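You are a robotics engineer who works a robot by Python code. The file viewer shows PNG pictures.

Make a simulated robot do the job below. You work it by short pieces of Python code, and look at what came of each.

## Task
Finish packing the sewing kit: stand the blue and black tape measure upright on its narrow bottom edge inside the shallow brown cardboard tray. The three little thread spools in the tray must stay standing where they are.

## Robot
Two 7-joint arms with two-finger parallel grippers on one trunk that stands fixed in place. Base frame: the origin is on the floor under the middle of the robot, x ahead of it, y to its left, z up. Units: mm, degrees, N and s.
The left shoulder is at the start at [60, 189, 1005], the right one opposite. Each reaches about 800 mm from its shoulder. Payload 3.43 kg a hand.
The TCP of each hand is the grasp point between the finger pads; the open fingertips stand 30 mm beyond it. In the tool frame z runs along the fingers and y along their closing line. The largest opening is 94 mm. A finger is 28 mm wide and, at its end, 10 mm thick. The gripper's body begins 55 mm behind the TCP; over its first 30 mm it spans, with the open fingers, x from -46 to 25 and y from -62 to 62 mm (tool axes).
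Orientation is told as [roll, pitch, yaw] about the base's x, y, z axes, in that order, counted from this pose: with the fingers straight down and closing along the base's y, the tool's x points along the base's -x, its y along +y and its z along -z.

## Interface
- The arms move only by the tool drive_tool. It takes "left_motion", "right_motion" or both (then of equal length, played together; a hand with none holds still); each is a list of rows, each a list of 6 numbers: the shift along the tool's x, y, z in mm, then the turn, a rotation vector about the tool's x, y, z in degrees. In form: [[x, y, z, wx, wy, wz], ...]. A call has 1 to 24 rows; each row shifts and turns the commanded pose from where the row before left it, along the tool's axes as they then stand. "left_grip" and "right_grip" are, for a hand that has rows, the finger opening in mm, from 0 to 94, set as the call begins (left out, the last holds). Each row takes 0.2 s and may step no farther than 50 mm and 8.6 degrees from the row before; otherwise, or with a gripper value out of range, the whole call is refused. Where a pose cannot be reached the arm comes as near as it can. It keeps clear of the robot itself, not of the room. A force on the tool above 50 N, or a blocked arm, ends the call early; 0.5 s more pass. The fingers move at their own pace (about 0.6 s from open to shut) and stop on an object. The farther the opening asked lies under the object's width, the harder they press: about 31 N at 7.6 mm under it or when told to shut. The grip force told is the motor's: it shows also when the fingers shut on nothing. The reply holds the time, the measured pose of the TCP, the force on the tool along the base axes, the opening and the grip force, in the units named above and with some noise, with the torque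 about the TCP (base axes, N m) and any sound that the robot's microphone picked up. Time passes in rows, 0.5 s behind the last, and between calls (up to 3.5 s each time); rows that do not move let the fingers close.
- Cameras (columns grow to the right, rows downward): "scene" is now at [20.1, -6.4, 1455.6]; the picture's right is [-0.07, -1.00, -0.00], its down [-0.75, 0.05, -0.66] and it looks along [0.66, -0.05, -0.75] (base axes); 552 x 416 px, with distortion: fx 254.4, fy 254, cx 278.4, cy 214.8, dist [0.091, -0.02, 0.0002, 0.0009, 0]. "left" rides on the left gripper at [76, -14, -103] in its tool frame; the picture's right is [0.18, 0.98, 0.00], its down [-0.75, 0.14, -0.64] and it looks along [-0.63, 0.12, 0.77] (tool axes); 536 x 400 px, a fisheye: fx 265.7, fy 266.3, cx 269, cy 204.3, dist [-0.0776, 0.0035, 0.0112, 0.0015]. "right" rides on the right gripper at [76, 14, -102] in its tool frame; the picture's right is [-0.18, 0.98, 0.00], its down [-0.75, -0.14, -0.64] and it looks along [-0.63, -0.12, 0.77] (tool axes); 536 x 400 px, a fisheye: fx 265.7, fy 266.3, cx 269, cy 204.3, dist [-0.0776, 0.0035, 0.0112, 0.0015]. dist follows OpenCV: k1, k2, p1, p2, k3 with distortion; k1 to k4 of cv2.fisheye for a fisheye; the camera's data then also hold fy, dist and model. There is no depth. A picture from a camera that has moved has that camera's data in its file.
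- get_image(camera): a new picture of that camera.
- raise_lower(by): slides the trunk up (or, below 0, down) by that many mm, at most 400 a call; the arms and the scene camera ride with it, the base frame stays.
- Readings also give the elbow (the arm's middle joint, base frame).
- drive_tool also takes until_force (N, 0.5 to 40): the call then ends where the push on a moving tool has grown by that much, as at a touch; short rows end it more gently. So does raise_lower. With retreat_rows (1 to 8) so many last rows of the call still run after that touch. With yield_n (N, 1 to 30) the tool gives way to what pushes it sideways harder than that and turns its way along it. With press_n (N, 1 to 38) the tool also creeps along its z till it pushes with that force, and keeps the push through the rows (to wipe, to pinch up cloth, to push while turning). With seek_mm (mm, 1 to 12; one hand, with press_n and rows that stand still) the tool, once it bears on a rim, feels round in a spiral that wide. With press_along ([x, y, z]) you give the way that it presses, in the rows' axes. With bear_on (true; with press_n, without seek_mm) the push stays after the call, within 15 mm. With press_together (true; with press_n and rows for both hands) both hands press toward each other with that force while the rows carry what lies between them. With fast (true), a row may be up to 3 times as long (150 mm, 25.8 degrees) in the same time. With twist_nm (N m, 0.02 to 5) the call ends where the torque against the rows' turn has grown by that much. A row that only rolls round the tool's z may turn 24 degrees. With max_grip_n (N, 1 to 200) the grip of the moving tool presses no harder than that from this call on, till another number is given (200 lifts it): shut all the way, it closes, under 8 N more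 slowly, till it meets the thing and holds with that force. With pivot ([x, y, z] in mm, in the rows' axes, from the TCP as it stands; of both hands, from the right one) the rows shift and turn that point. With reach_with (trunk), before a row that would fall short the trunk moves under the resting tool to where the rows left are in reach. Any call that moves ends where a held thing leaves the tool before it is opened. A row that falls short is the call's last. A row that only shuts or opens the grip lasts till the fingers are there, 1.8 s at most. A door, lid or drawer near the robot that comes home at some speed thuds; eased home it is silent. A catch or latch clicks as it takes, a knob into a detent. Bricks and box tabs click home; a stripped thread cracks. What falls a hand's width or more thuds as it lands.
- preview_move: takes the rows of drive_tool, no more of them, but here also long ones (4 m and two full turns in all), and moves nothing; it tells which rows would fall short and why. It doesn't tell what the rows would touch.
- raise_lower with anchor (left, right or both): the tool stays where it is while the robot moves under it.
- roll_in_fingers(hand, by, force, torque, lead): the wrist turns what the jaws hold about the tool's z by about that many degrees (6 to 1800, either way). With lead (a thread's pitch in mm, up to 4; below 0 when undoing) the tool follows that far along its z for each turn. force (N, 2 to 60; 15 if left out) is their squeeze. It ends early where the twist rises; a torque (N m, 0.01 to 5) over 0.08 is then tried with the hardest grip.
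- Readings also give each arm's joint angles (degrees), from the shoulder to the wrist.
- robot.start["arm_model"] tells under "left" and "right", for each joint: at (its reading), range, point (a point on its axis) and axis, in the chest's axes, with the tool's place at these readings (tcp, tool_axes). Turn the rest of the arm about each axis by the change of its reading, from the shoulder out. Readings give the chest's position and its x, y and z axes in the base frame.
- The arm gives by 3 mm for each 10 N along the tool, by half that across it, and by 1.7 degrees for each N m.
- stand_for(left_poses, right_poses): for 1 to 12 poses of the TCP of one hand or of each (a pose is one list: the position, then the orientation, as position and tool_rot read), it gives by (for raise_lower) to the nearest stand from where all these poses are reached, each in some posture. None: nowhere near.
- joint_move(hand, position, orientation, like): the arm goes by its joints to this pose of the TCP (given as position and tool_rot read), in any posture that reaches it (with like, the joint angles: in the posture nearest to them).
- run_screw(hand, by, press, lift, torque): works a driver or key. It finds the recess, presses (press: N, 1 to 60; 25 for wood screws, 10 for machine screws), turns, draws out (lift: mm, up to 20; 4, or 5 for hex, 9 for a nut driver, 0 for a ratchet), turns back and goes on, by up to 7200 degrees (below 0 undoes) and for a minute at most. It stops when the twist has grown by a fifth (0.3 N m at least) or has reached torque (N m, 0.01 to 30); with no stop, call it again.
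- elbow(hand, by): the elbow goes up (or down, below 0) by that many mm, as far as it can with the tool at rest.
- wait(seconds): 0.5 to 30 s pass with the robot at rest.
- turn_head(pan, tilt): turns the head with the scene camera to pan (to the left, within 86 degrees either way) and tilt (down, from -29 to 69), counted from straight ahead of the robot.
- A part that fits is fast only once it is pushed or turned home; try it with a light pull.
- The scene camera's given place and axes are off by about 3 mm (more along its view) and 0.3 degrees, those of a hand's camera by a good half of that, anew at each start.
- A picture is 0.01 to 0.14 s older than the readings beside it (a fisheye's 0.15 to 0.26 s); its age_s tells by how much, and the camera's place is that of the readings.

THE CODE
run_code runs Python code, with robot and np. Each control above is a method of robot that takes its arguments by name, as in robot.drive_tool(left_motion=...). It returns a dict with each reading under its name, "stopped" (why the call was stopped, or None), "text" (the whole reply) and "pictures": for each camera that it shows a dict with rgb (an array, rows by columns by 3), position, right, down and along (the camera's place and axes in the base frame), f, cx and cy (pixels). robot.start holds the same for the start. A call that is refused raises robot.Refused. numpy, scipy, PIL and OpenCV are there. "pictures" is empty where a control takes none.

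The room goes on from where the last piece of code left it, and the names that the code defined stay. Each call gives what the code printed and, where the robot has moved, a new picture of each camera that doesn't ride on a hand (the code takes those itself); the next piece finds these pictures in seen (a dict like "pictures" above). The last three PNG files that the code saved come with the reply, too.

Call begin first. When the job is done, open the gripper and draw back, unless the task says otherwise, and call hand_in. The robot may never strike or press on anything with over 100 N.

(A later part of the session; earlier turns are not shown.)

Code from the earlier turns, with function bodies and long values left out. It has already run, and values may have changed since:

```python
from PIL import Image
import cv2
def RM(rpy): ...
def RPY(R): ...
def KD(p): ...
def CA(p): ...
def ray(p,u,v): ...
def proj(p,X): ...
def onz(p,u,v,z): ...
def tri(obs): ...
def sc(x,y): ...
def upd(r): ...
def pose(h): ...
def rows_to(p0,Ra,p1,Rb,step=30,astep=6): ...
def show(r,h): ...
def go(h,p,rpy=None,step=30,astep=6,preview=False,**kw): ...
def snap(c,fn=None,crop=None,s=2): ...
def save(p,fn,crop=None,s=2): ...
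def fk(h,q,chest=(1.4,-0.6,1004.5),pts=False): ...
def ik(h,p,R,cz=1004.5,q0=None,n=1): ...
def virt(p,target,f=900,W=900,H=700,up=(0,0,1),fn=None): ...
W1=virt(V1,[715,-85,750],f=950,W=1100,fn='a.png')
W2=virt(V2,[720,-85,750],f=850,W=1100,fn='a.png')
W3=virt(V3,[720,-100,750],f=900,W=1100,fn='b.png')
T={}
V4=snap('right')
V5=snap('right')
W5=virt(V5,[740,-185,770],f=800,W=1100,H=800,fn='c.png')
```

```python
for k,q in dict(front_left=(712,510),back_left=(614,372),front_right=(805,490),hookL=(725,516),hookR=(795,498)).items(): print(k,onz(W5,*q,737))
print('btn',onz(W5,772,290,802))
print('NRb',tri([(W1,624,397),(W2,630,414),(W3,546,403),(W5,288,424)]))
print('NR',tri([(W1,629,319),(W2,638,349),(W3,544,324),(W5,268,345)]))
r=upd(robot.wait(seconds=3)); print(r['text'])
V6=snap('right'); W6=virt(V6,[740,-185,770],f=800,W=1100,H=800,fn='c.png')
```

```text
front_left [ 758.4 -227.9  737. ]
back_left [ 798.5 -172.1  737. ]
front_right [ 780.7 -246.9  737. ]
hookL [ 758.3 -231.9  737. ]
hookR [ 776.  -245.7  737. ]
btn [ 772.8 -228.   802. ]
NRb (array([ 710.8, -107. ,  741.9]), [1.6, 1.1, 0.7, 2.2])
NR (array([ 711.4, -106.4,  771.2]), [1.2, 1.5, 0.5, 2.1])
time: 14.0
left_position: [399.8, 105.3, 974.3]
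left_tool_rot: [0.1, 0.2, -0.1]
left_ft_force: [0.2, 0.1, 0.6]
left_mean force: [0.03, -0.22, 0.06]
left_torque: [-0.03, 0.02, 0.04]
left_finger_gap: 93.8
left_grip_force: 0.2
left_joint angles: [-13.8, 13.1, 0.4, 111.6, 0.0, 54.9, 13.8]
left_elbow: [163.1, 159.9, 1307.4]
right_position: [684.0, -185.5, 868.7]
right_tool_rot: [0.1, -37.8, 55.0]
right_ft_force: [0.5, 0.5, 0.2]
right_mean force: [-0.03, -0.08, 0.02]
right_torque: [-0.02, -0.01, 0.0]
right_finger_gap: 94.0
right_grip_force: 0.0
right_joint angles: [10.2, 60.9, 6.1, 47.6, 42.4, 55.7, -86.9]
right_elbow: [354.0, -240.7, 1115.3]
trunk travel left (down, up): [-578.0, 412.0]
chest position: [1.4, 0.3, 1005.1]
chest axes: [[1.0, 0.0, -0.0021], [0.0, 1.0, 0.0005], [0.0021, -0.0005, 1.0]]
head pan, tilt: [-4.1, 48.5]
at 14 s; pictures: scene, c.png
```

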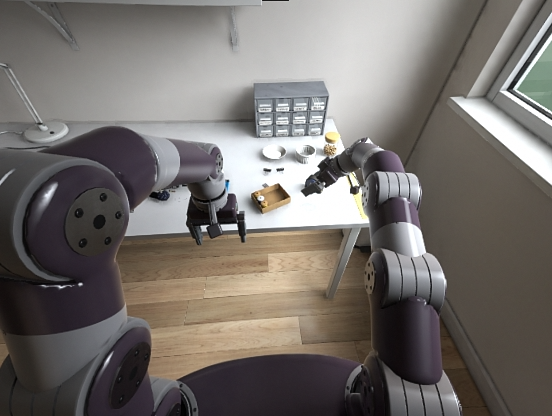

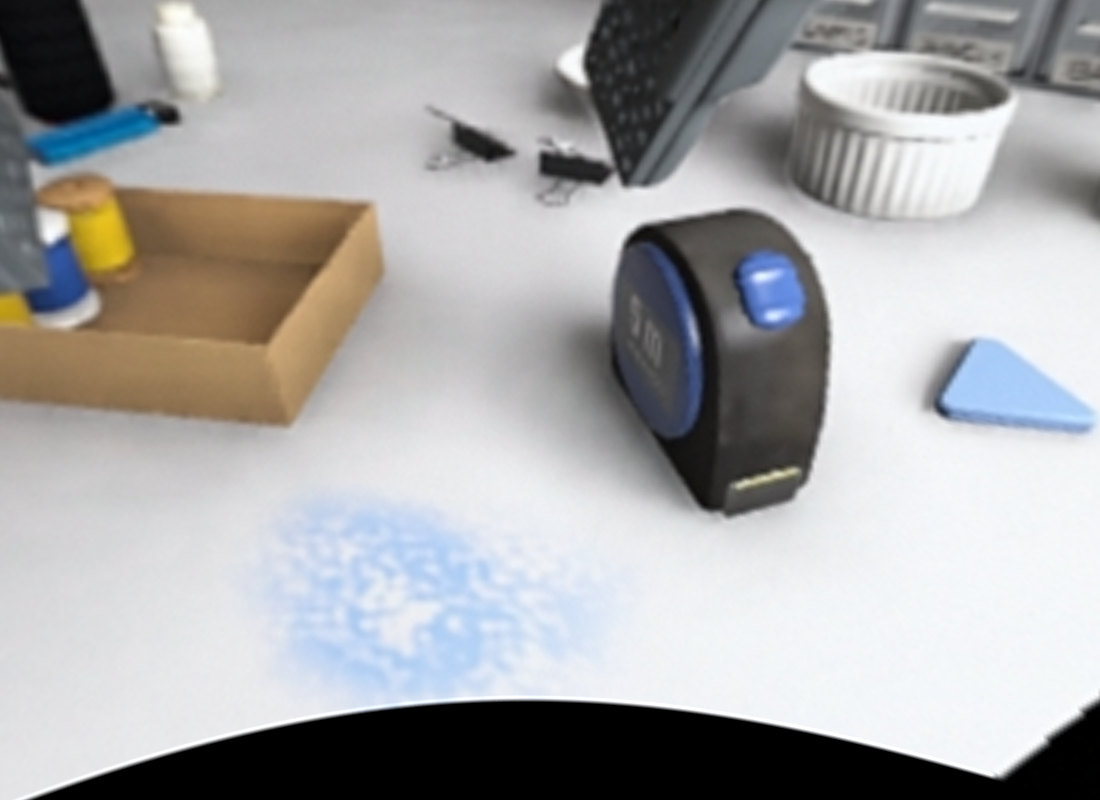

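```python
C=np.array([789,-208,785.])
q0=[5,80,0,30,30,40,-50]
for cz in (940,980):
  for T_ in (45,50,55):
    for yaw in (10,20,30,52):
        R=RM([0,-T_,yaw]); p=C-8*np.array([np.cos(np.radians(yaw)),np.sin(np.radians(yaw)),0])
        w=p-205*R[:,2]
        print(cz,T_,yaw,round(np.linalg.norm(w-[60,-189,cz])),ik('right',p,R,cz,q0))
```

```text
940 45 10 580 (array([  5.,  79., -10.,  43.,  24.,  26., -32.]), 0.0)
940 45 20 590 (array([  7.,  82.,  -7.,  30.,  32.,  37., -46.]), 0.0)
940 45 30 604 (array([  9.,  91., -12.,  20.,  36.,  48., -55.]), 7.3)
940 45 52 650 (array([ 12.,  91., -12.,  21.,  46.,  55., -79.]), 37.9)
940 50 10 569 (array([  5.,  68.,   8.,  39.,  37.,  19., -45.]), 0.0)
940 50 20 579 (array([  7.,  74.,  22.,   5.,  35.,  38., -47.]), 0.0)
940 50 30 595 (array([ 10.,  92., -12.,  20.,  43.,  46., -60.]), 0.9)
940 50 52 645 (array([ 12.,  92., -12.,  21.,  52.,  55., -82.]), 34.9)
940 55 10 559 (array([  5.,  76., -13.,  60.,  75.,  13., -84.]), 0.0)
940 55 20 570 (array([  8.,  74.,  -2.,  46.,  67.,  25., -82.]), 0.0)
940 55 30 588 (array([ 11.,  80.,   9.,  16.,  53.,  42., -71.]), 0.0)
940 55 52 641 (array([ 13.,  94., -12.,  21.,  58.,  55., -87.]), 32.4)
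980 45 10 582 (array([  5.,  80.,  -2.,  36.,  26.,  24., -34.]), 0.0)
980 45 20 592 (array([  7.,  89.,  -8.,  27.,  33.,  36., -48.]), 0.0)
980 45 30 606 (array([  9.,  95., -12.,  20.,  38.,  44., -58.]), 9.0)
980 45 52 652 (array([ 11.,  96., -12.,  20.,  47.,  53., -81.]), 39.7)
980 50 10 572 (array([  5.,  74.,   6.,  39.,  44.,  16., -52.]), 0.0)
980 50 20 582 (array([  7.,  85., -11.,  42.,  52.,  27., -67.]), 0.0)
980 50 30 598 (array([ 10.,  96., -12.,  20.,  45.,  43., -64.]), 3.2)
980 50 52 648 (array([ 12.,  97., -12.,  20.,  53.,  53., -85.]), 37.1)
980 55 10 563 (array([  5.,  70.,  14.,  39.,  74.,  13., -82.]), 0.0)
980 55 20 574 (array([  8.,  74.,  16.,  27.,  63.,  25., -78.]), 0.0)
980 55 30 592 (array([ 11.,  91.,  -7.,  26.,  58.,  39., -78.]), 0.0)
980 55 52 645 (array([ 13.,  98., -12.,  20.,  59.,  53., -89.]), 35.3)
at 14 s; pictures: none, as the robot has not moved
```

```python
go('right',[690,-215,920],[0,-42,20])
r=upd(robot.raise_lower(by=-45)); print(r['right_position'],r['chest position'])
go('right',[735,-205,880],[0,-40,5]); upd(robot.wait(seconds=0.7))
V7=snap('right'); W7=virt(V7,[789,-208,770],f=1300,W=900,H=800,fn='a.png')
W6=virt(V6,[789,-208,770],f=1500,W=900,H=800,fn='b.png')
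```

```text
time: 15.7
left_position: [399.8, 105.4, 974.2]
left_tool_rot: [0.1, 0.2, -0.1]
left_ft_force: [0.4, -0.2, -0.3]
left_torque: [-0.05, -0.03, -0.02]
left_finger_gap: 93.8
left_grip_force: 0.0
left_joint angles: [-13.8, 12.9, 0.8, 111.3, 0.0, 55.0, 13.8]
left_elbow: [164.8, 163.7, 1308.7]
right_position: [691.6, -214.4, 920.9]
right_tool_rot: [0.3, -42.4, 19.8]
right_ft_force: [-0.7, 0.5, -0.3]
right_torque: [0.01, -0.06, 0.01]
right_finger_gap: 94.0
right_grip_force: 0.2
right_joint angles: [8.4, 42.8, 11.2, 68.2, 46.3, 26.4, -64.7]
right_elbow: [315.6, -227.8, 1187.0]
right joints allow a turn about the tool's z of: [230.0, -110.0]
trunk travel left (down, up): [-578.0, 412.0]
chest position: [1.2, 0.3, 1005.2]
chest axes: [[1.0, 0.0, -0.0019], [0.0, 1.0, 0.0005], [0.0019, -0.0005, 1.0]]
head pan, tilt: [-4.1, 48.5]
[690.0, -213.9, 875.6] [1.0, -1.0, 961.5]
time: 17.9
left_position: [400.0, 106.8, 929.0]
left_tool_rot: [0.1, 0.2, -0.1]
left_ft_force: [0.1, 0.1, -0.7]
left_torque: [0.03, 0.02, -0.04]
left_finger_gap: 93.8
left_grip_force: 0.0
left_joint angles: [-13.7, 12.9, 0.8, 111.4, -0.1, 54.9, 13.7]
left_elbow: [161.8, 163.8, 1262.6]
right_position: [735.3, -206.0, 878.6]
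right_tool_rot: [0.2, -39.8, 4.8]
right_ft_force: [1.1, -1.0, 0.3]
right_torque: [0.01, -0.01, -0.03]
right_finger_gap: 94.0
right_grip_force: 0.1
right_joint angles: [3.0, 55.7, -0.6, 58.1, 11.1, 27.6, -15.9]
right_elbow: [341.9, -201.7, 1113.8]
right joints allow a turn about the tool's z of: [180.0, -150.0]
trunk travel left (down, up): [-533.0, 457.0]
chest position: [1.4, -0.9, 961.5]
chest axes: [[1.0, -0.0001, -0.0022], [0.0001, 1.0, 0.0002], [0.0022, -0.0002, 1.0]]
head pan, tilt: [-4.1, 48.5]
at 19 s; pictures: scene, a.png, b.png
```

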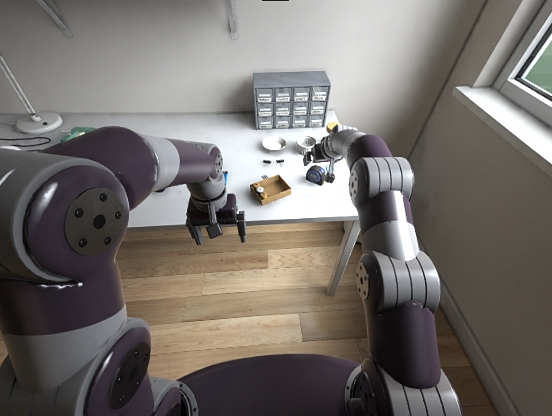

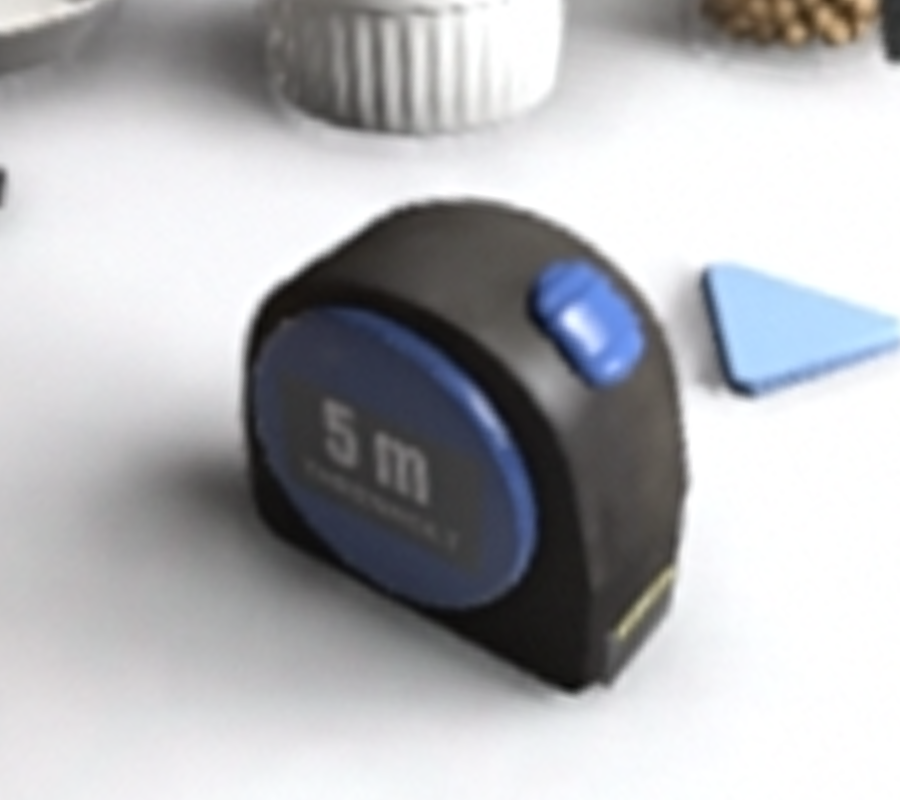

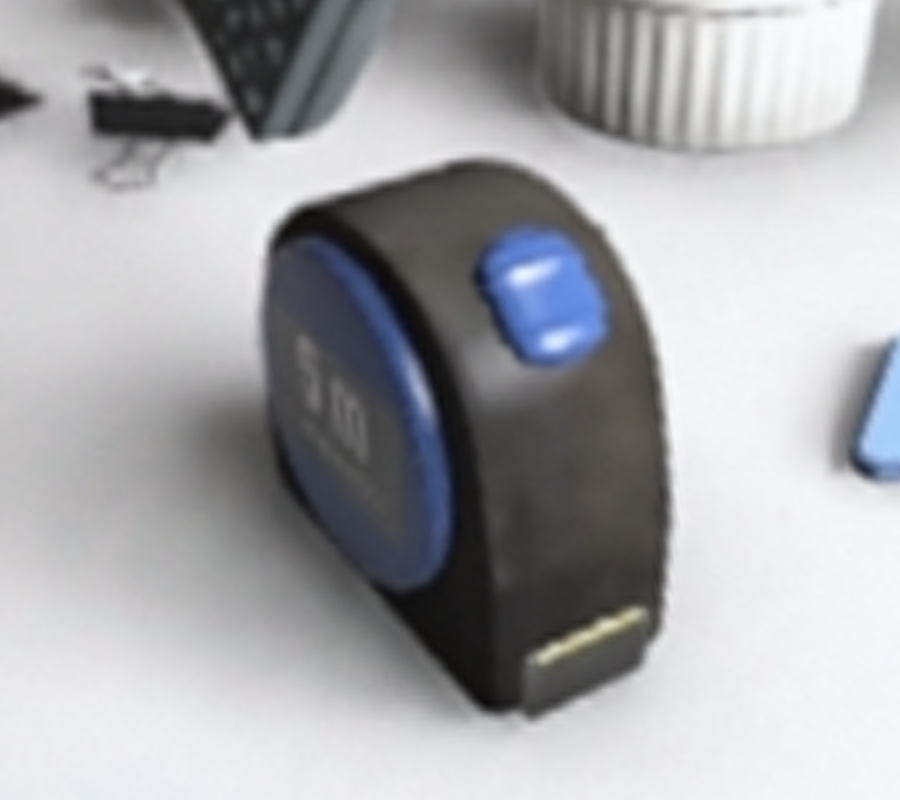

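```python
for k,a,b in [('hookLb',(607,686),(530,718)),('yellL',(617,636),(537,661)),('yellR',(676,574),(642,612)),('btn',(592,325),(545,297)),('5',(340,432),(310,373)),('m',(402,468),(347,418)),('txt0',(305,466),(298,428)),('txt1',(458,540),(388,520)),('FLb',(578,693),(490,712))]:
    print(k,tri([(W7,*a),(W6,*b)]))
for z in (737,740):
    print(z,[onz(W7,*q,z) for q in [(575,692),(420,612),(270,532)]],[onz(W6,*q,z) for q in [(485,710),(385,597),(285,485)]])
def tape_pts(c,yaw,L=74,Wd=33,H=72,z0=738):
    a=np.array([np.cos(np.radians(yaw)),np.sin(np.radians(yaw)),0]);n=np.array([-a[1],a[0],0]);e=np.array([0,0,1.])
    r=L/2; prof=[(-r,0)]+[(-r*np.cos(t),H-r+r*np.sin(t)) for t in np.linspace(0,np.pi,25)]+[(r,0),(-r,0)]
    return [np.array([np.array([c[0],c[1],z0])+s*a+h*e+sg*Wd/2*n for s,h in prof]) for sg in (1,-1)]
def overlay(p,curves,fn,col=(255,0,0)):
    im=p['rgb'].copy()
    for c in curves: cv2.polylines(im,[(proj(p,c)*16).astype(np.int32)],False,col,1,cv2.LINE_AA,4)
    Image.fromarray(im).save(fn)
cur=tape_pts((788,-208),52)
overlay(W7,cur,'a.png');overlay(W6,cur,'b.png')
```

```text
hookLb (array([ 751.4, -233.4,  741.3]), [2.3, 2.3])
yellL (array([ 751.6, -234.2,  753.1]), [2.1, 2.1])
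yellR (array([ 764.5, -245.8,  754.4]), [2.6, 2.6])
btn (array([ 767.7, -228.6,  802.7]), [1.9, 1.9])
5 (array([ 774. , -190.1,  778. ]), [2.0, 2.0])
m (array([ 764.9, -200.1,  778. ]), [2.0, 2.0])
txt0 (array([ 784.8, -182.3,  760. ]), [0.8, 0.8])
txt1 (array([ 759.9, -208.7,  766.1]), [1.3, 1.3])
FLb (array([ 748.5, -228.2,  743.4]), [2.4, 2.4])
737 [array([ 751., -228.,  737.]), array([ 769.7, -202.1,  737. ]), array([ 791.1, -173.6,  737. ])] [array([ 757.7, -225.4,  737. ]), array([ 776.1, -201.3,  737. ]), array([ 798. , -172.4,  737. ])]
740 [array([ 748.5, -227.6,  740. ]), array([ 767. , -202.1,  740. ]), array([ 787.9, -174.1,  740. ])] [array([ 754.9, -226.3,  740. ]), array([ 773. , -202.6,  740. ]), array([ 794.5, -174.3,  740. ])]
at 19 s; pictures: a.png, b.png
```

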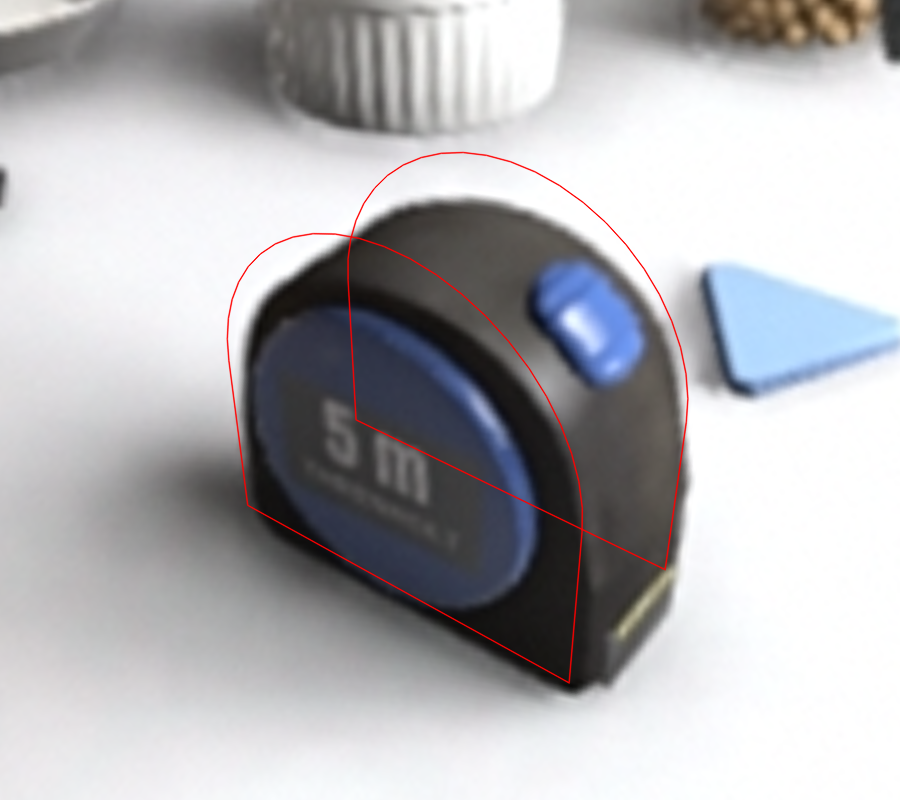

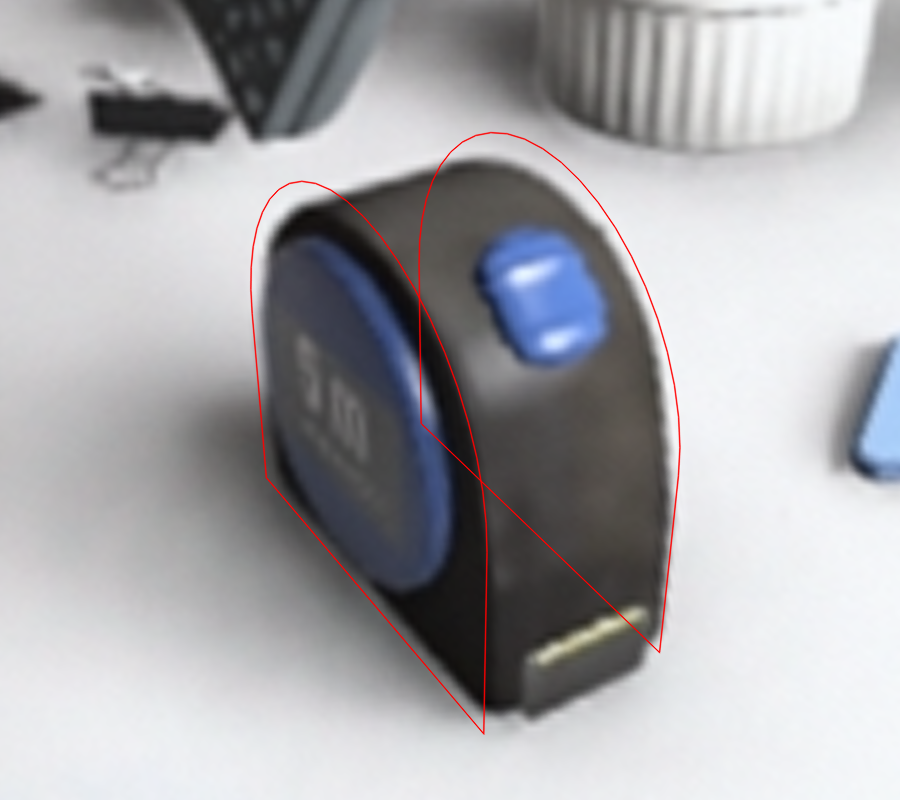

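```python
Gr=[0,-50,22]; RG=RM(Gr); G=np.array([779.4,-212.2,786.])
go('right',G-85*RG[:,2],Gr,step=20); upd(robot.wait(seconds=0.7))
V8=snap('right'); Image.fromarray(V8['rgb'][::-1,::-1]).resize((1072,800),Image.BICUBIC).save('a.png')
W8=virt(V8,[785,-210,775],f=800,W=1000,H=800)
cur=tape_pts((785,-210),52,L=73,H=67,z0=739)
def fingers(p,R,gap):
    return [np.array([p+R@np.array([x,sg*gap/2,z]) for x,z in [(-14,-40),(-14,30),(14,30),(14,-40)]]) for sg in (1,-1)]
overlay(W8,cur+fingers(G,RG,94),'b.png')
go('right',G,Gr,preview=True)
```

```text
time: 19.9
left_position: [400.0, 106.7, 929.0]
left_tool_rot: [0.0, 0.2, -0.1]
left_ft_force: [-0.1, 0.4, 0.2]
left_torque: [0.0, -0.02, 0.01]
left_finger_gap: 93.8
left_grip_force: 0.1
left_joint angles: [-13.7, 12.9, 0.8, 111.4, 0.0, 54.9, 13.7]
left_elbow: [165.2, 163.9, 1260.8]
right_position: [718.8, -236.1, 843.4]
right_tool_rot: [-0.1, -50.1, 21.9]
right_ft_force: [0.1, 0.3, 0.4]
right_torque: [0.0, 0.0, 0.01]
right_finger_gap: 94.0
right_grip_force: 0.2
right_joint angles: [11.7, 48.2, 18.9, 56.7, 67.7, 27.3, -88.2]
right_elbow: [335.1, -247.3, 1097.4]
right joints allow a turn about the tool's z of: [260.0, -110.0]
trunk travel left (down, up): [-533.0, 457.0]
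chest position: [1.2, -1.1, 961.5]
chest axes: [[1.0, 0.0, -0.002], [0.0, 1.0, 0.0004], [0.002, -0.0004, 1.0]]
head pan, tilt: [-4.1, 48.5]
every row is in reach
at 21 s; pictures: scene, a.png, b.png
```

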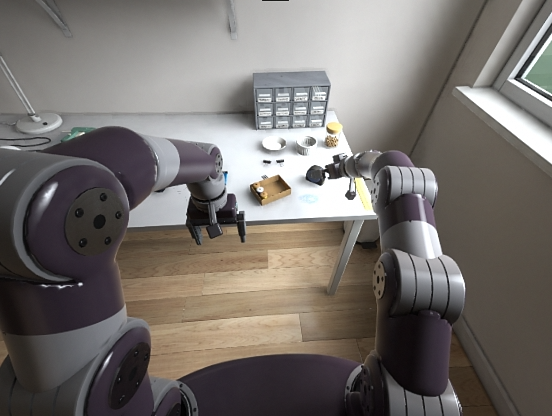

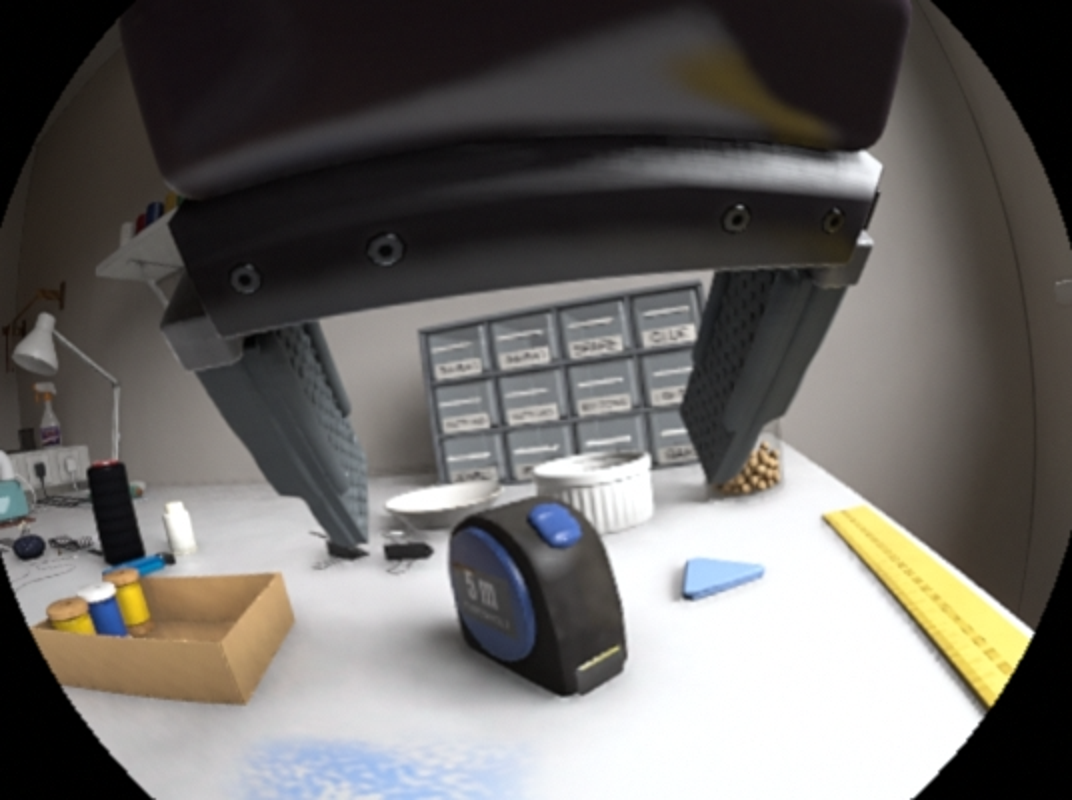

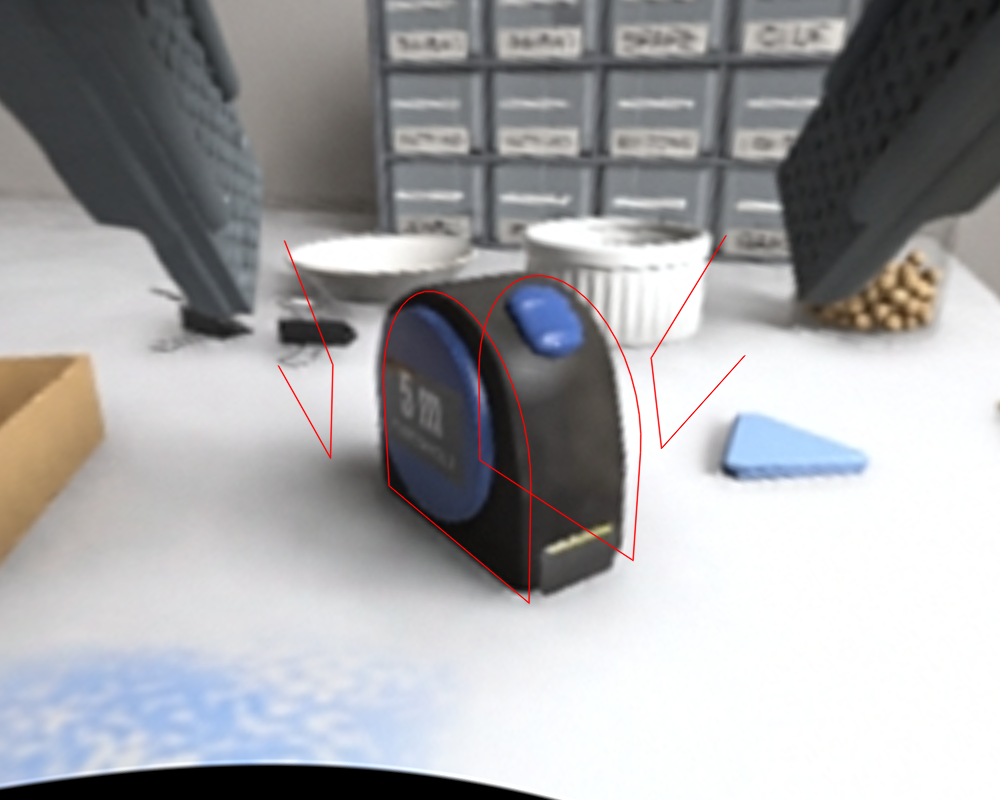

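```python
G=np.array([779.0,-210.8,786.])
go('right',G,Gr,step=10,until_force=4); upd(robot.wait(seconds=0.5))
def hv(fn='a.png',c='right'):
    v=snap(c); Image.fromarray(v['rgb'][::-1,::-1]).resize((1072,800),Image.BICUBIC).save(fn); return v
V9=hv()
Sx=snap('scene','b.png',(230,120,390,240),7)
```

```text
time: 24.5
left_position: [400.0, 106.7, 929.0]
left_tool_rot: [0.1, 0.2, -0.1]
left_ft_force: [-0.5, -0.3, -0.4]
left_torque: [0.01, -0.01, -0.02]
left_finger_gap: 93.8
left_grip_force: 0.1
left_joint angles: [-13.7, 12.8, 0.8, 111.4, 0.0, 54.9, 13.7]
left_elbow: [164.5, 166.2, 1264.4]
right_position: [779.0, -209.5, 783.9]
right_tool_rot: [-0.1, -50.0, 21.9]
right_ft_force: [-1.0, -0.1, -0.7]
right_torque: [0.02, -0.01, 0.02]
right_finger_gap: 94.0
right_grip_force: 0.0
right_joint angles: [7.9, 75.3, 2.4, 37.3, 51.9, 28.8, -68.3]
right_elbow: [372.4, -232.9, 999.9]
right joints allow a turn about the tool's z of: [240.0, -120.0]
trunk travel left (down, up): [-533.0, 457.0]
chest position: [1.9, -0.2, 961.8]
chest axes: [[1.0, 0.0, -0.0022], [0.0, 1.0, 0.0004], [0.0022, -0.0004, 1.0]]
head pan, tilt: [-4.1, 48.5]
at 25 s; pictures: scene, a.png, b.png
```

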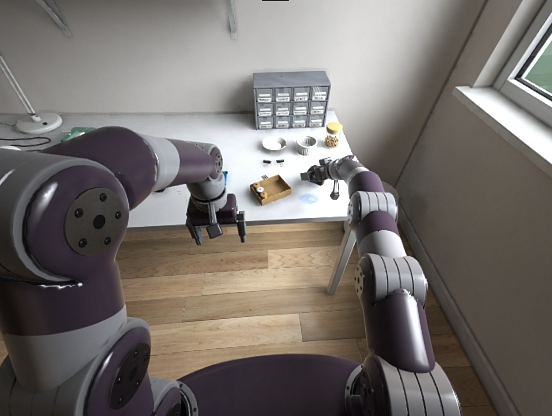

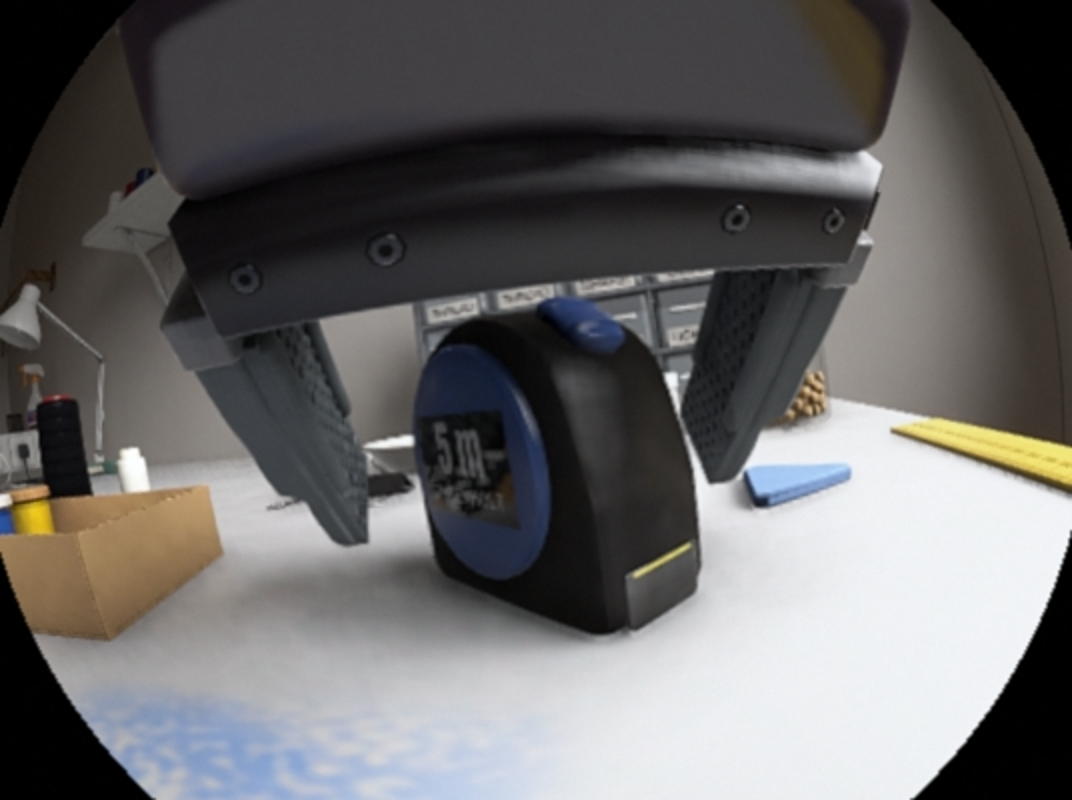

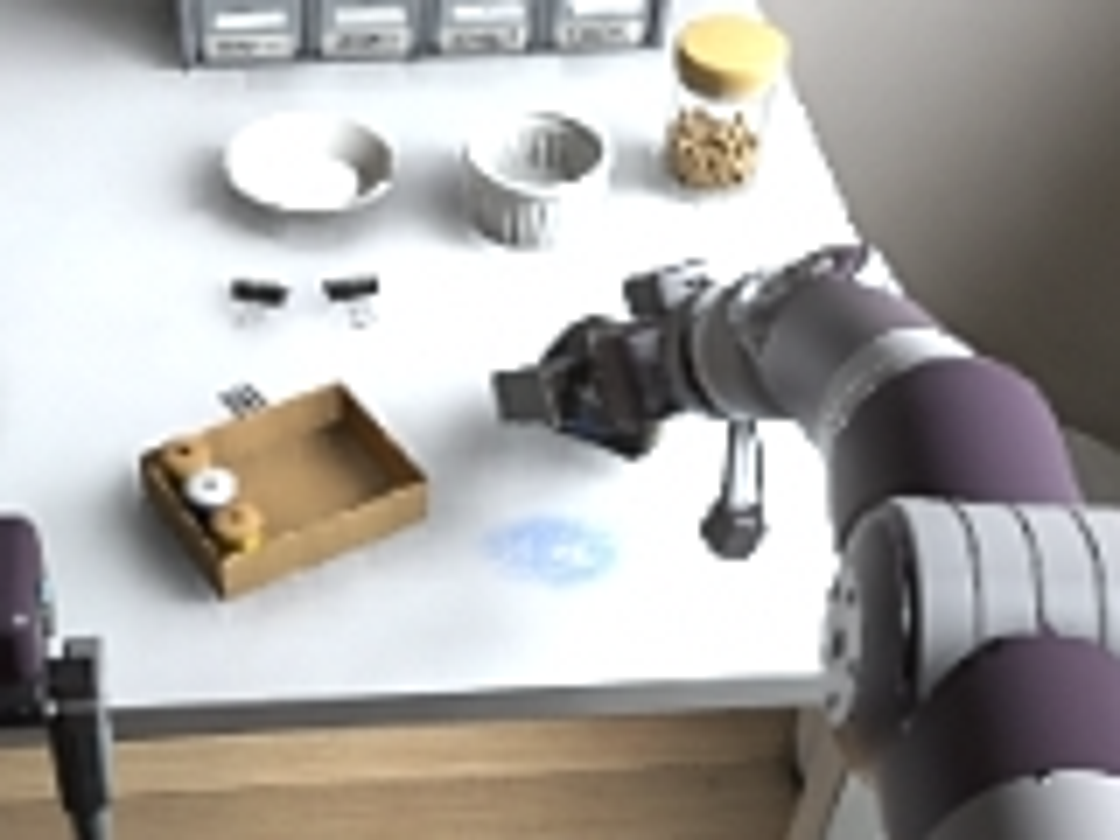

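```python
go('right',G+[0,0,0.5],Gr)
Z=[[0,0,0,0,0,0]]
def grip(g,n=2,**kw):
    r=upd(robot.drive_tool(right_motion=Z*n,right_grip=g,**kw))
    print(g,{k[6:]:r.get(k) for k in ['right_position','right_tool_rot','right_finger_gap','right_grip_force','right_mean force','right_torque']},r['stopped'],[l for l in r['text'].split('\n') if 'sound' in l or 'heard' in l]); return r
for g in (76,70,65,60): grip(g,max_grip_n=7)
hv('a.png')
for g in (56,52): grip(g)
hv('b.png');
```

```text
time: 25.4
left_position: [400.0, 106.6, 929.0]
left_tool_rot: [0.1, 0.2, -0.1]
left_ft_force: [0.7, 0.0, 0.0]
left_torque: [0.01, -0.02, -0.03]
left_finger_gap: 93.8
left_grip_force: 0.2
left_joint angles: [-13.7, 12.9, 0.8, 111.4, 0.0, 54.9, 13.7]
left_elbow: [164.5, 166.2, 1264.4]
right_position: [778.1, -211.7, 789.2]
right_tool_rot: [0.0, -50.0, 22.2]
right_ft_force: [0.2, -0.2, -0.4]
right_torque: [0.0, 0.04, -0.02]
right_finger_gap: 94.0
right_grip_force: 0.0
right_joint angles: [8.2, 75.2, 2.1, 37.1, 51.6, 29.7, -68.3]
right_elbow: [371.7, -234.4, 1002.3]
right joints allow a turn about the tool's z of: [240.0, -120.0]
trunk travel left (down, up): [-533.0, 457.0]
chest position: [1.8, -0.2, 961.8]
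chest axes: [[1.0, 0.0, -0.0022], [0.0, 1.0, 0.0005], [0.0022, -0.0005, 1.0]]
head pan, tilt: [-4.1, 48.5]
76 {'position': [778.3, -211.5, 788.8], 'tool_rot': [0.3, -49.8, 22.1], 'finger_gap': 75.7, 'grip_force': 0.0, 'mean force': [-0.17, 0.08, -0.03], 'torque': [0.02, 0.03, 0.01]} None []
70 {'position': [778.2, -212.0, 788.8], 'tool_rot': [0.3, -50.0, 22.0], 'finger_gap': 69.8, 'grip_force': 0.0, 'mean force': [0.13, -0.12, 0.25], 'torque': [-0.01, 0.0, 0.0]} None []
65 {'position': [778.4, -211.8, 788.9], 'tool_rot': [0.1, -49.9, 22.2], 'finger_gap': 66.7, 'grip_force': 0.0, 'mean force': [0.01, -0.03, 0.1], 'torque': [0.0, -0.02, 0.01]} None []
60 {'position': [778.0, -211.8, 788.7], 'tool_rot': [0.3, -50.0, 22.2], 'finger_gap': 61.1, 'grip_force': 0.1, 'mean force': [0.03, 0.08, -0.05], 'torque': [-0.03, -0.01, 0.03]} None []
56 {'position': [777.5, -212.1, 788.5], 'tool_rot': [0.4, -49.7, 22.1], 'finger_gap': 58.5, 'grip_force': 0.3, 'mean force': [0.1, 0.14, 0.03], 'torque': [0.02, -0.02, 0.01]} None []
52 {'position': [777.0, -211.6, 788.6], 'tool_rot': [-0.3, -49.9, 22.7], 'finger_gap': 52.3, 'grip_force': 0.0, 'mean force': [-0.07, -0.13, -0.19], 'torque': [0.01, 0.01, -0.01]} None []
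at 33 s; pictures: scene, a.png, b.png
```

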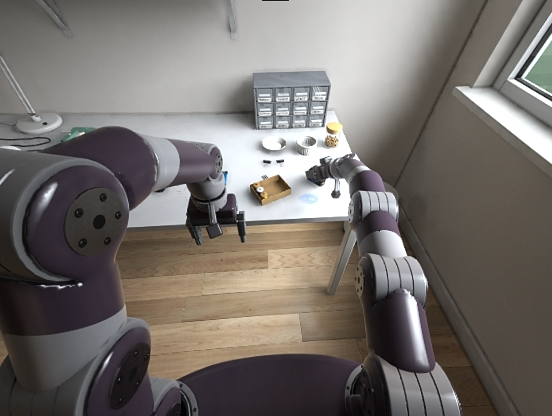

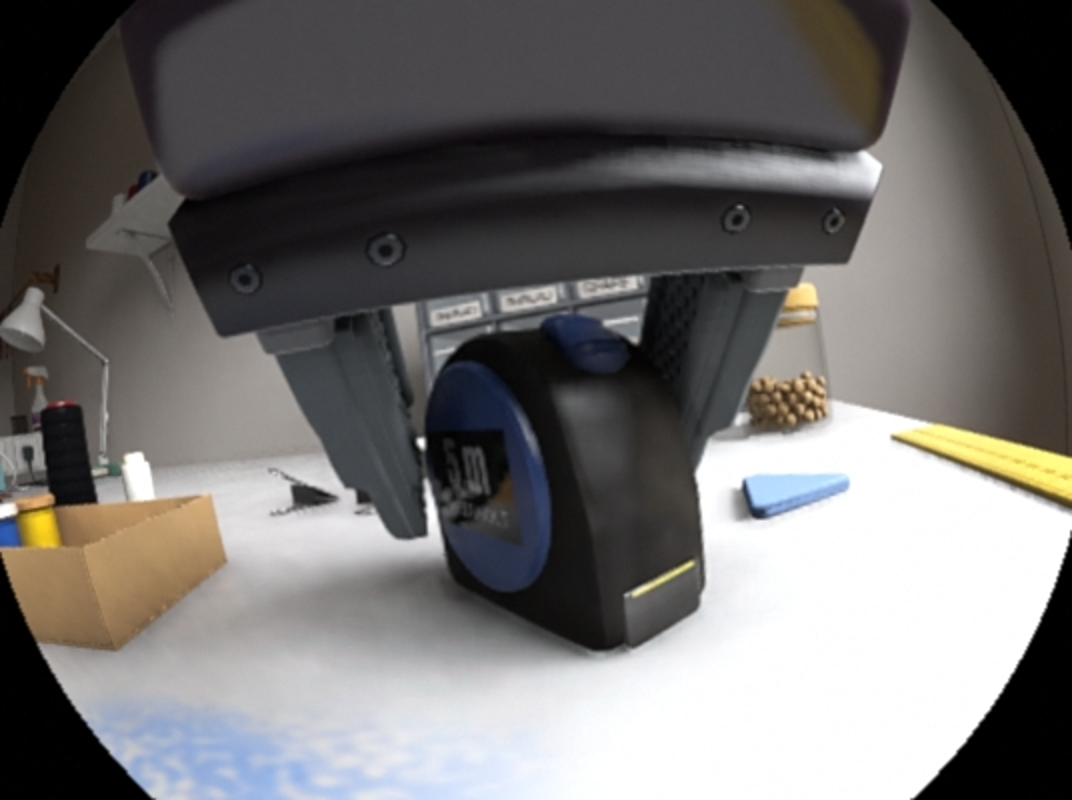

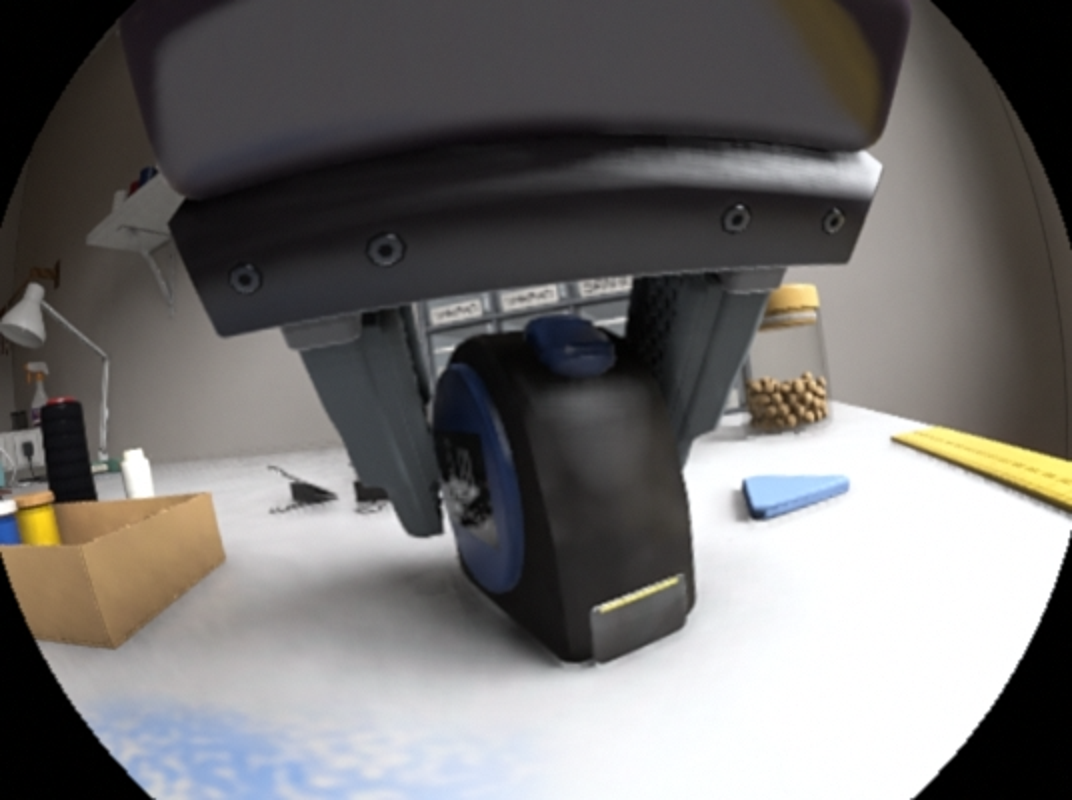

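```python
for g in (48,44,40): grip(g,3)
hv('a.png')
grip(0,6,max_grip_n=7)
V10=hv('b.png')
```

```text
48 {'position': [778.6, -211.5, 788.9], 'tool_rot': [0.0, -49.7, 22.5], 'finger_gap': 49.2, 'grip_force': 0.1, 'mean force': [0.07, 0.05, 0.0], 'torque': [0.01, 0.0, -0.01]} None []
44 {'position': [778.6, -212.0, 788.7], 'tool_rot': [0.1, -49.8, 22.5], 'finger_gap': 45.8, 'grip_force': 0.1, 'mean force': [-0.12, 0.13, 0.09], 'torque': [-0.02, -0.05, 0.04]} None []
40 {'position': [778.4, -211.8, 789.0], 'tool_rot': [0.1, -49.7, 22.5], 'finger_gap': 40.0, 'grip_force': 0.1, 'mean force': [-0.28, -0.32, -0.06], 'torque': [0.03, -0.02, 0.02]} None []
0 {'position': [778.4, -211.6, 788.6], 'tool_rot': [-0.1, -50.1, 22.4], 'finger_gap': 36.6, 'grip_force': 8.1, 'mean force': [-0.19, -0.06, 0.27], 'torque': [-0.02, -0.02, 0.01]} None []
at 38 s; pictures: scene, a.png, b.png
```

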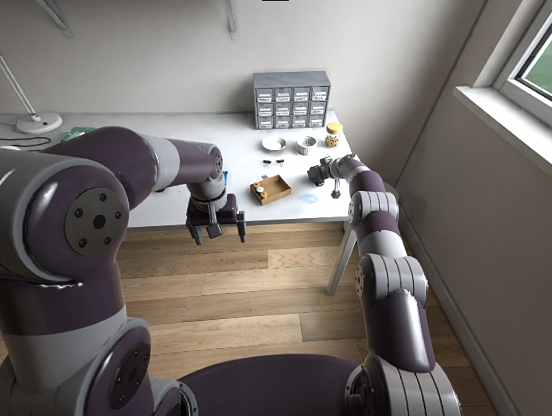

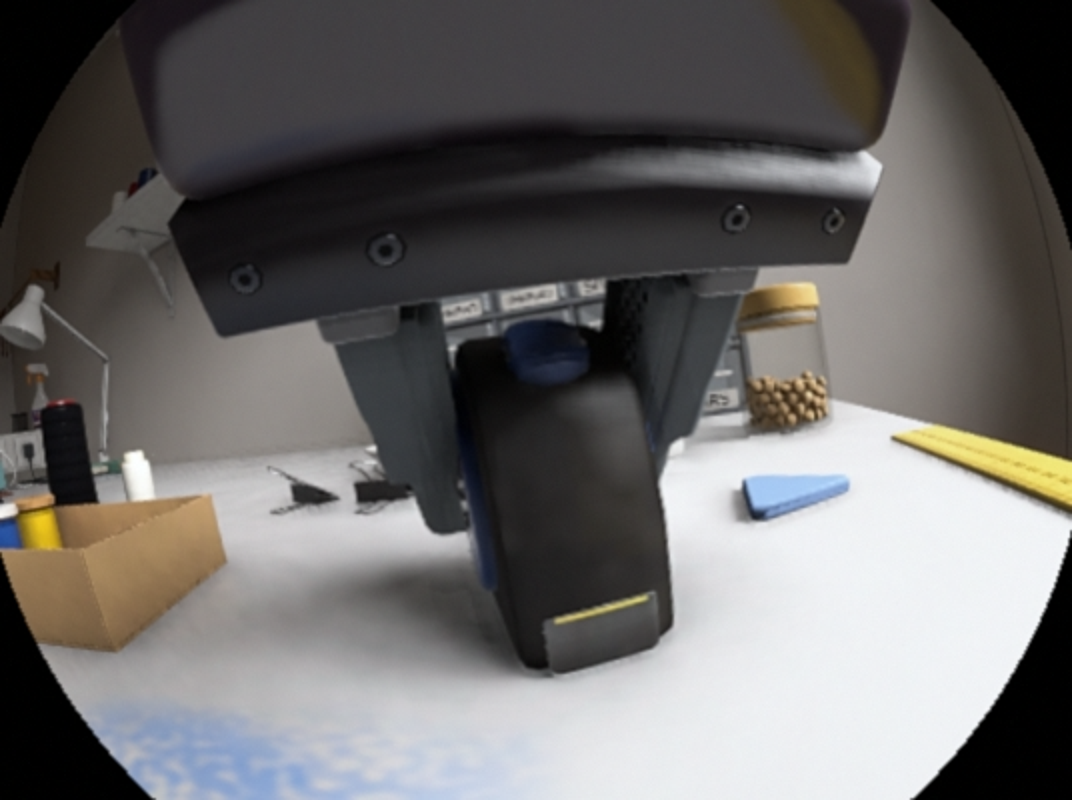

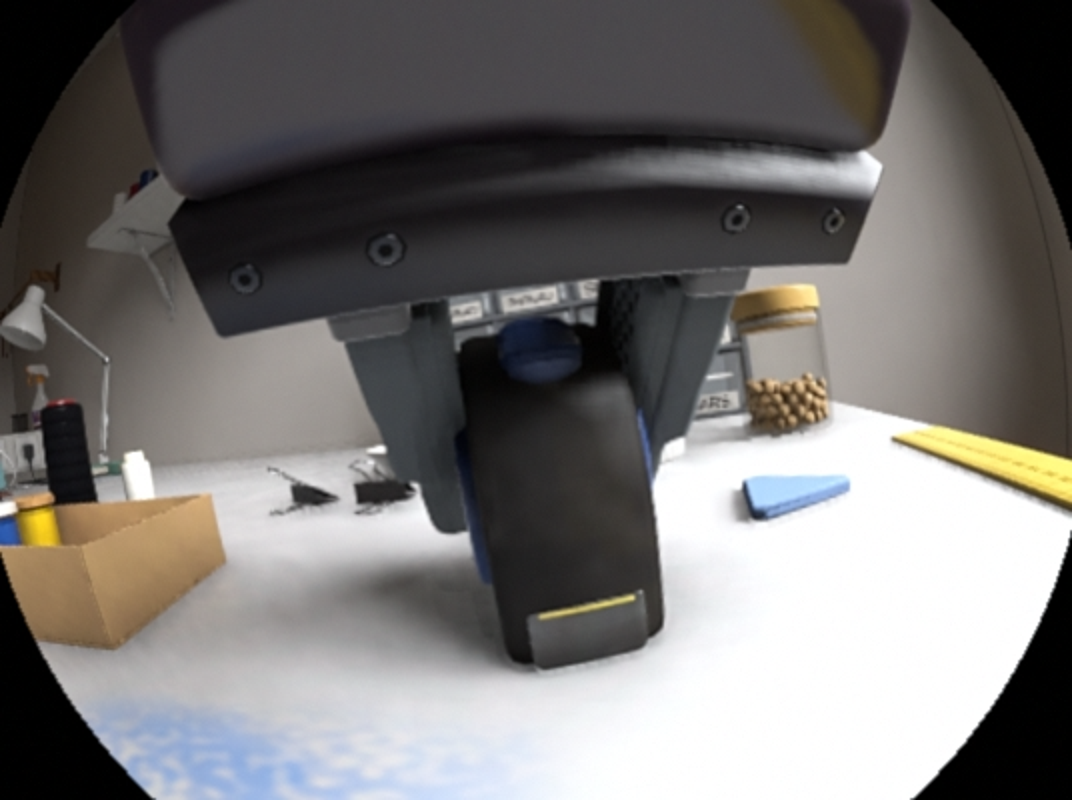

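```python
def unflip(x,y): return (535-((x+.5)/2-.5),399-((y+.5)/2-.5))
p,R=pose('right'); a=np.array([np.cos(np.radians(22.4)),np.sin(np.radians(22.4)),0]); n=np.array([-a[1],a[0],0])
for k,q,z in [('hookL',(538,668),740),('hookR',(647,648),740),('yl',(538,616),752),('yr',(636,597),752),('cornerL',(515,661),739),('cornerR',(660,633),739)]:
    X=onz(V10,*unflip(*q),z); print(k,X,round((X-p)@a,1),round((X-p)@n,1))
print('tray NRb',onz(V10,*unflip(114,646),739), tri([(W1,624,397),(W2,630,414),(W3,546,403),(V10,*unflip(114,646))]))
r=grip(0,4,max_grip_n=25)
Pg,Rg=pose('right')
go('right',Pg+[-3,-1,20],[0,-50,22.3],step=7); r=upd(robot.wait(seconds=1)); print(r['right_mean force'],r['right_finger_gap'],r['right_grip_force'])
V11=hv('a.png')
```

```text
hookL [ 744.3 -215.9  740. ] -33.1 9.0
hookR [ 751.5 -237.1  740. ] -34.6 -13.3
yl [ 745.3 -217.3  752. ] -32.7 7.4
yr [ 752.3 -235.5  752. ] -33.2 -12.2
cornerL [ 748.6 -209.5  739. ] -26.7 13.3
cornerR [ 759.7 -239.3  739. ] -27.9 -18.5
tray NRb [711.6 -97.8 739. ] (array([ 709.2, -107.2,  742.4]), [0.9, 0.1, 1.8, 1.1])
0 {'position': [778.7, -211.9, 788.6], 'tool_rot': [-0.2, -50.0, 22.6], 'finger_gap': 36.2, 'grip_force': 24.5, 'mean force': [-0.69, 0.62, 0.82], 'torque': [-0.03, -0.02, 0.0]} None []
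time: 40.7
left_position: [400.2, 106.6, 929.0]
left_tool_rot: [0.1, 0.2, -0.1]
left_ft_force: [-0.4, -0.3, -0.6]
left_torque: [0.01, -0.01, -0.02]
left_finger_gap: 93.8
left_grip_force: 0.0
left_joint angles: [-13.7, 12.8, 0.8, 111.5, 0.0, 54.9, 13.7]
left_elbow: [161.7, 163.0, 1264.0]
right_position: [775.8, -212.7, 808.0]
right_tool_rot: [-0.1, -50.0, 22.6]
right_ft_force: [0.0, -0.2, -2.7]
right_torque: [-0.02, 0.05, 0.0]
right_finger_gap: 36.2
right_grip_force: 23.5
right_joint angles: [8.4, 71.2, 3.2, 39.9, 51.4, 30.1, -68.3]
right_elbow: [369.6, -235.1, 1021.7]
right joints allow a turn about the tool's z of: [240.0, -120.0]
trunk travel left (down, up): [-533.0, 457.0]
chest position: [2.2, -0.3, 961.8]
chest axes: [[1.0, 0.0, -0.0026], [0.0, 1.0, 0.0005], [0.0026, -0.0005, 1.0]]
head pan, tilt: [-4.1, 48.5]
[0.18, -0.26, -2.86] 36.2 24.0
at 42 s; pictures: scene, a.png
```

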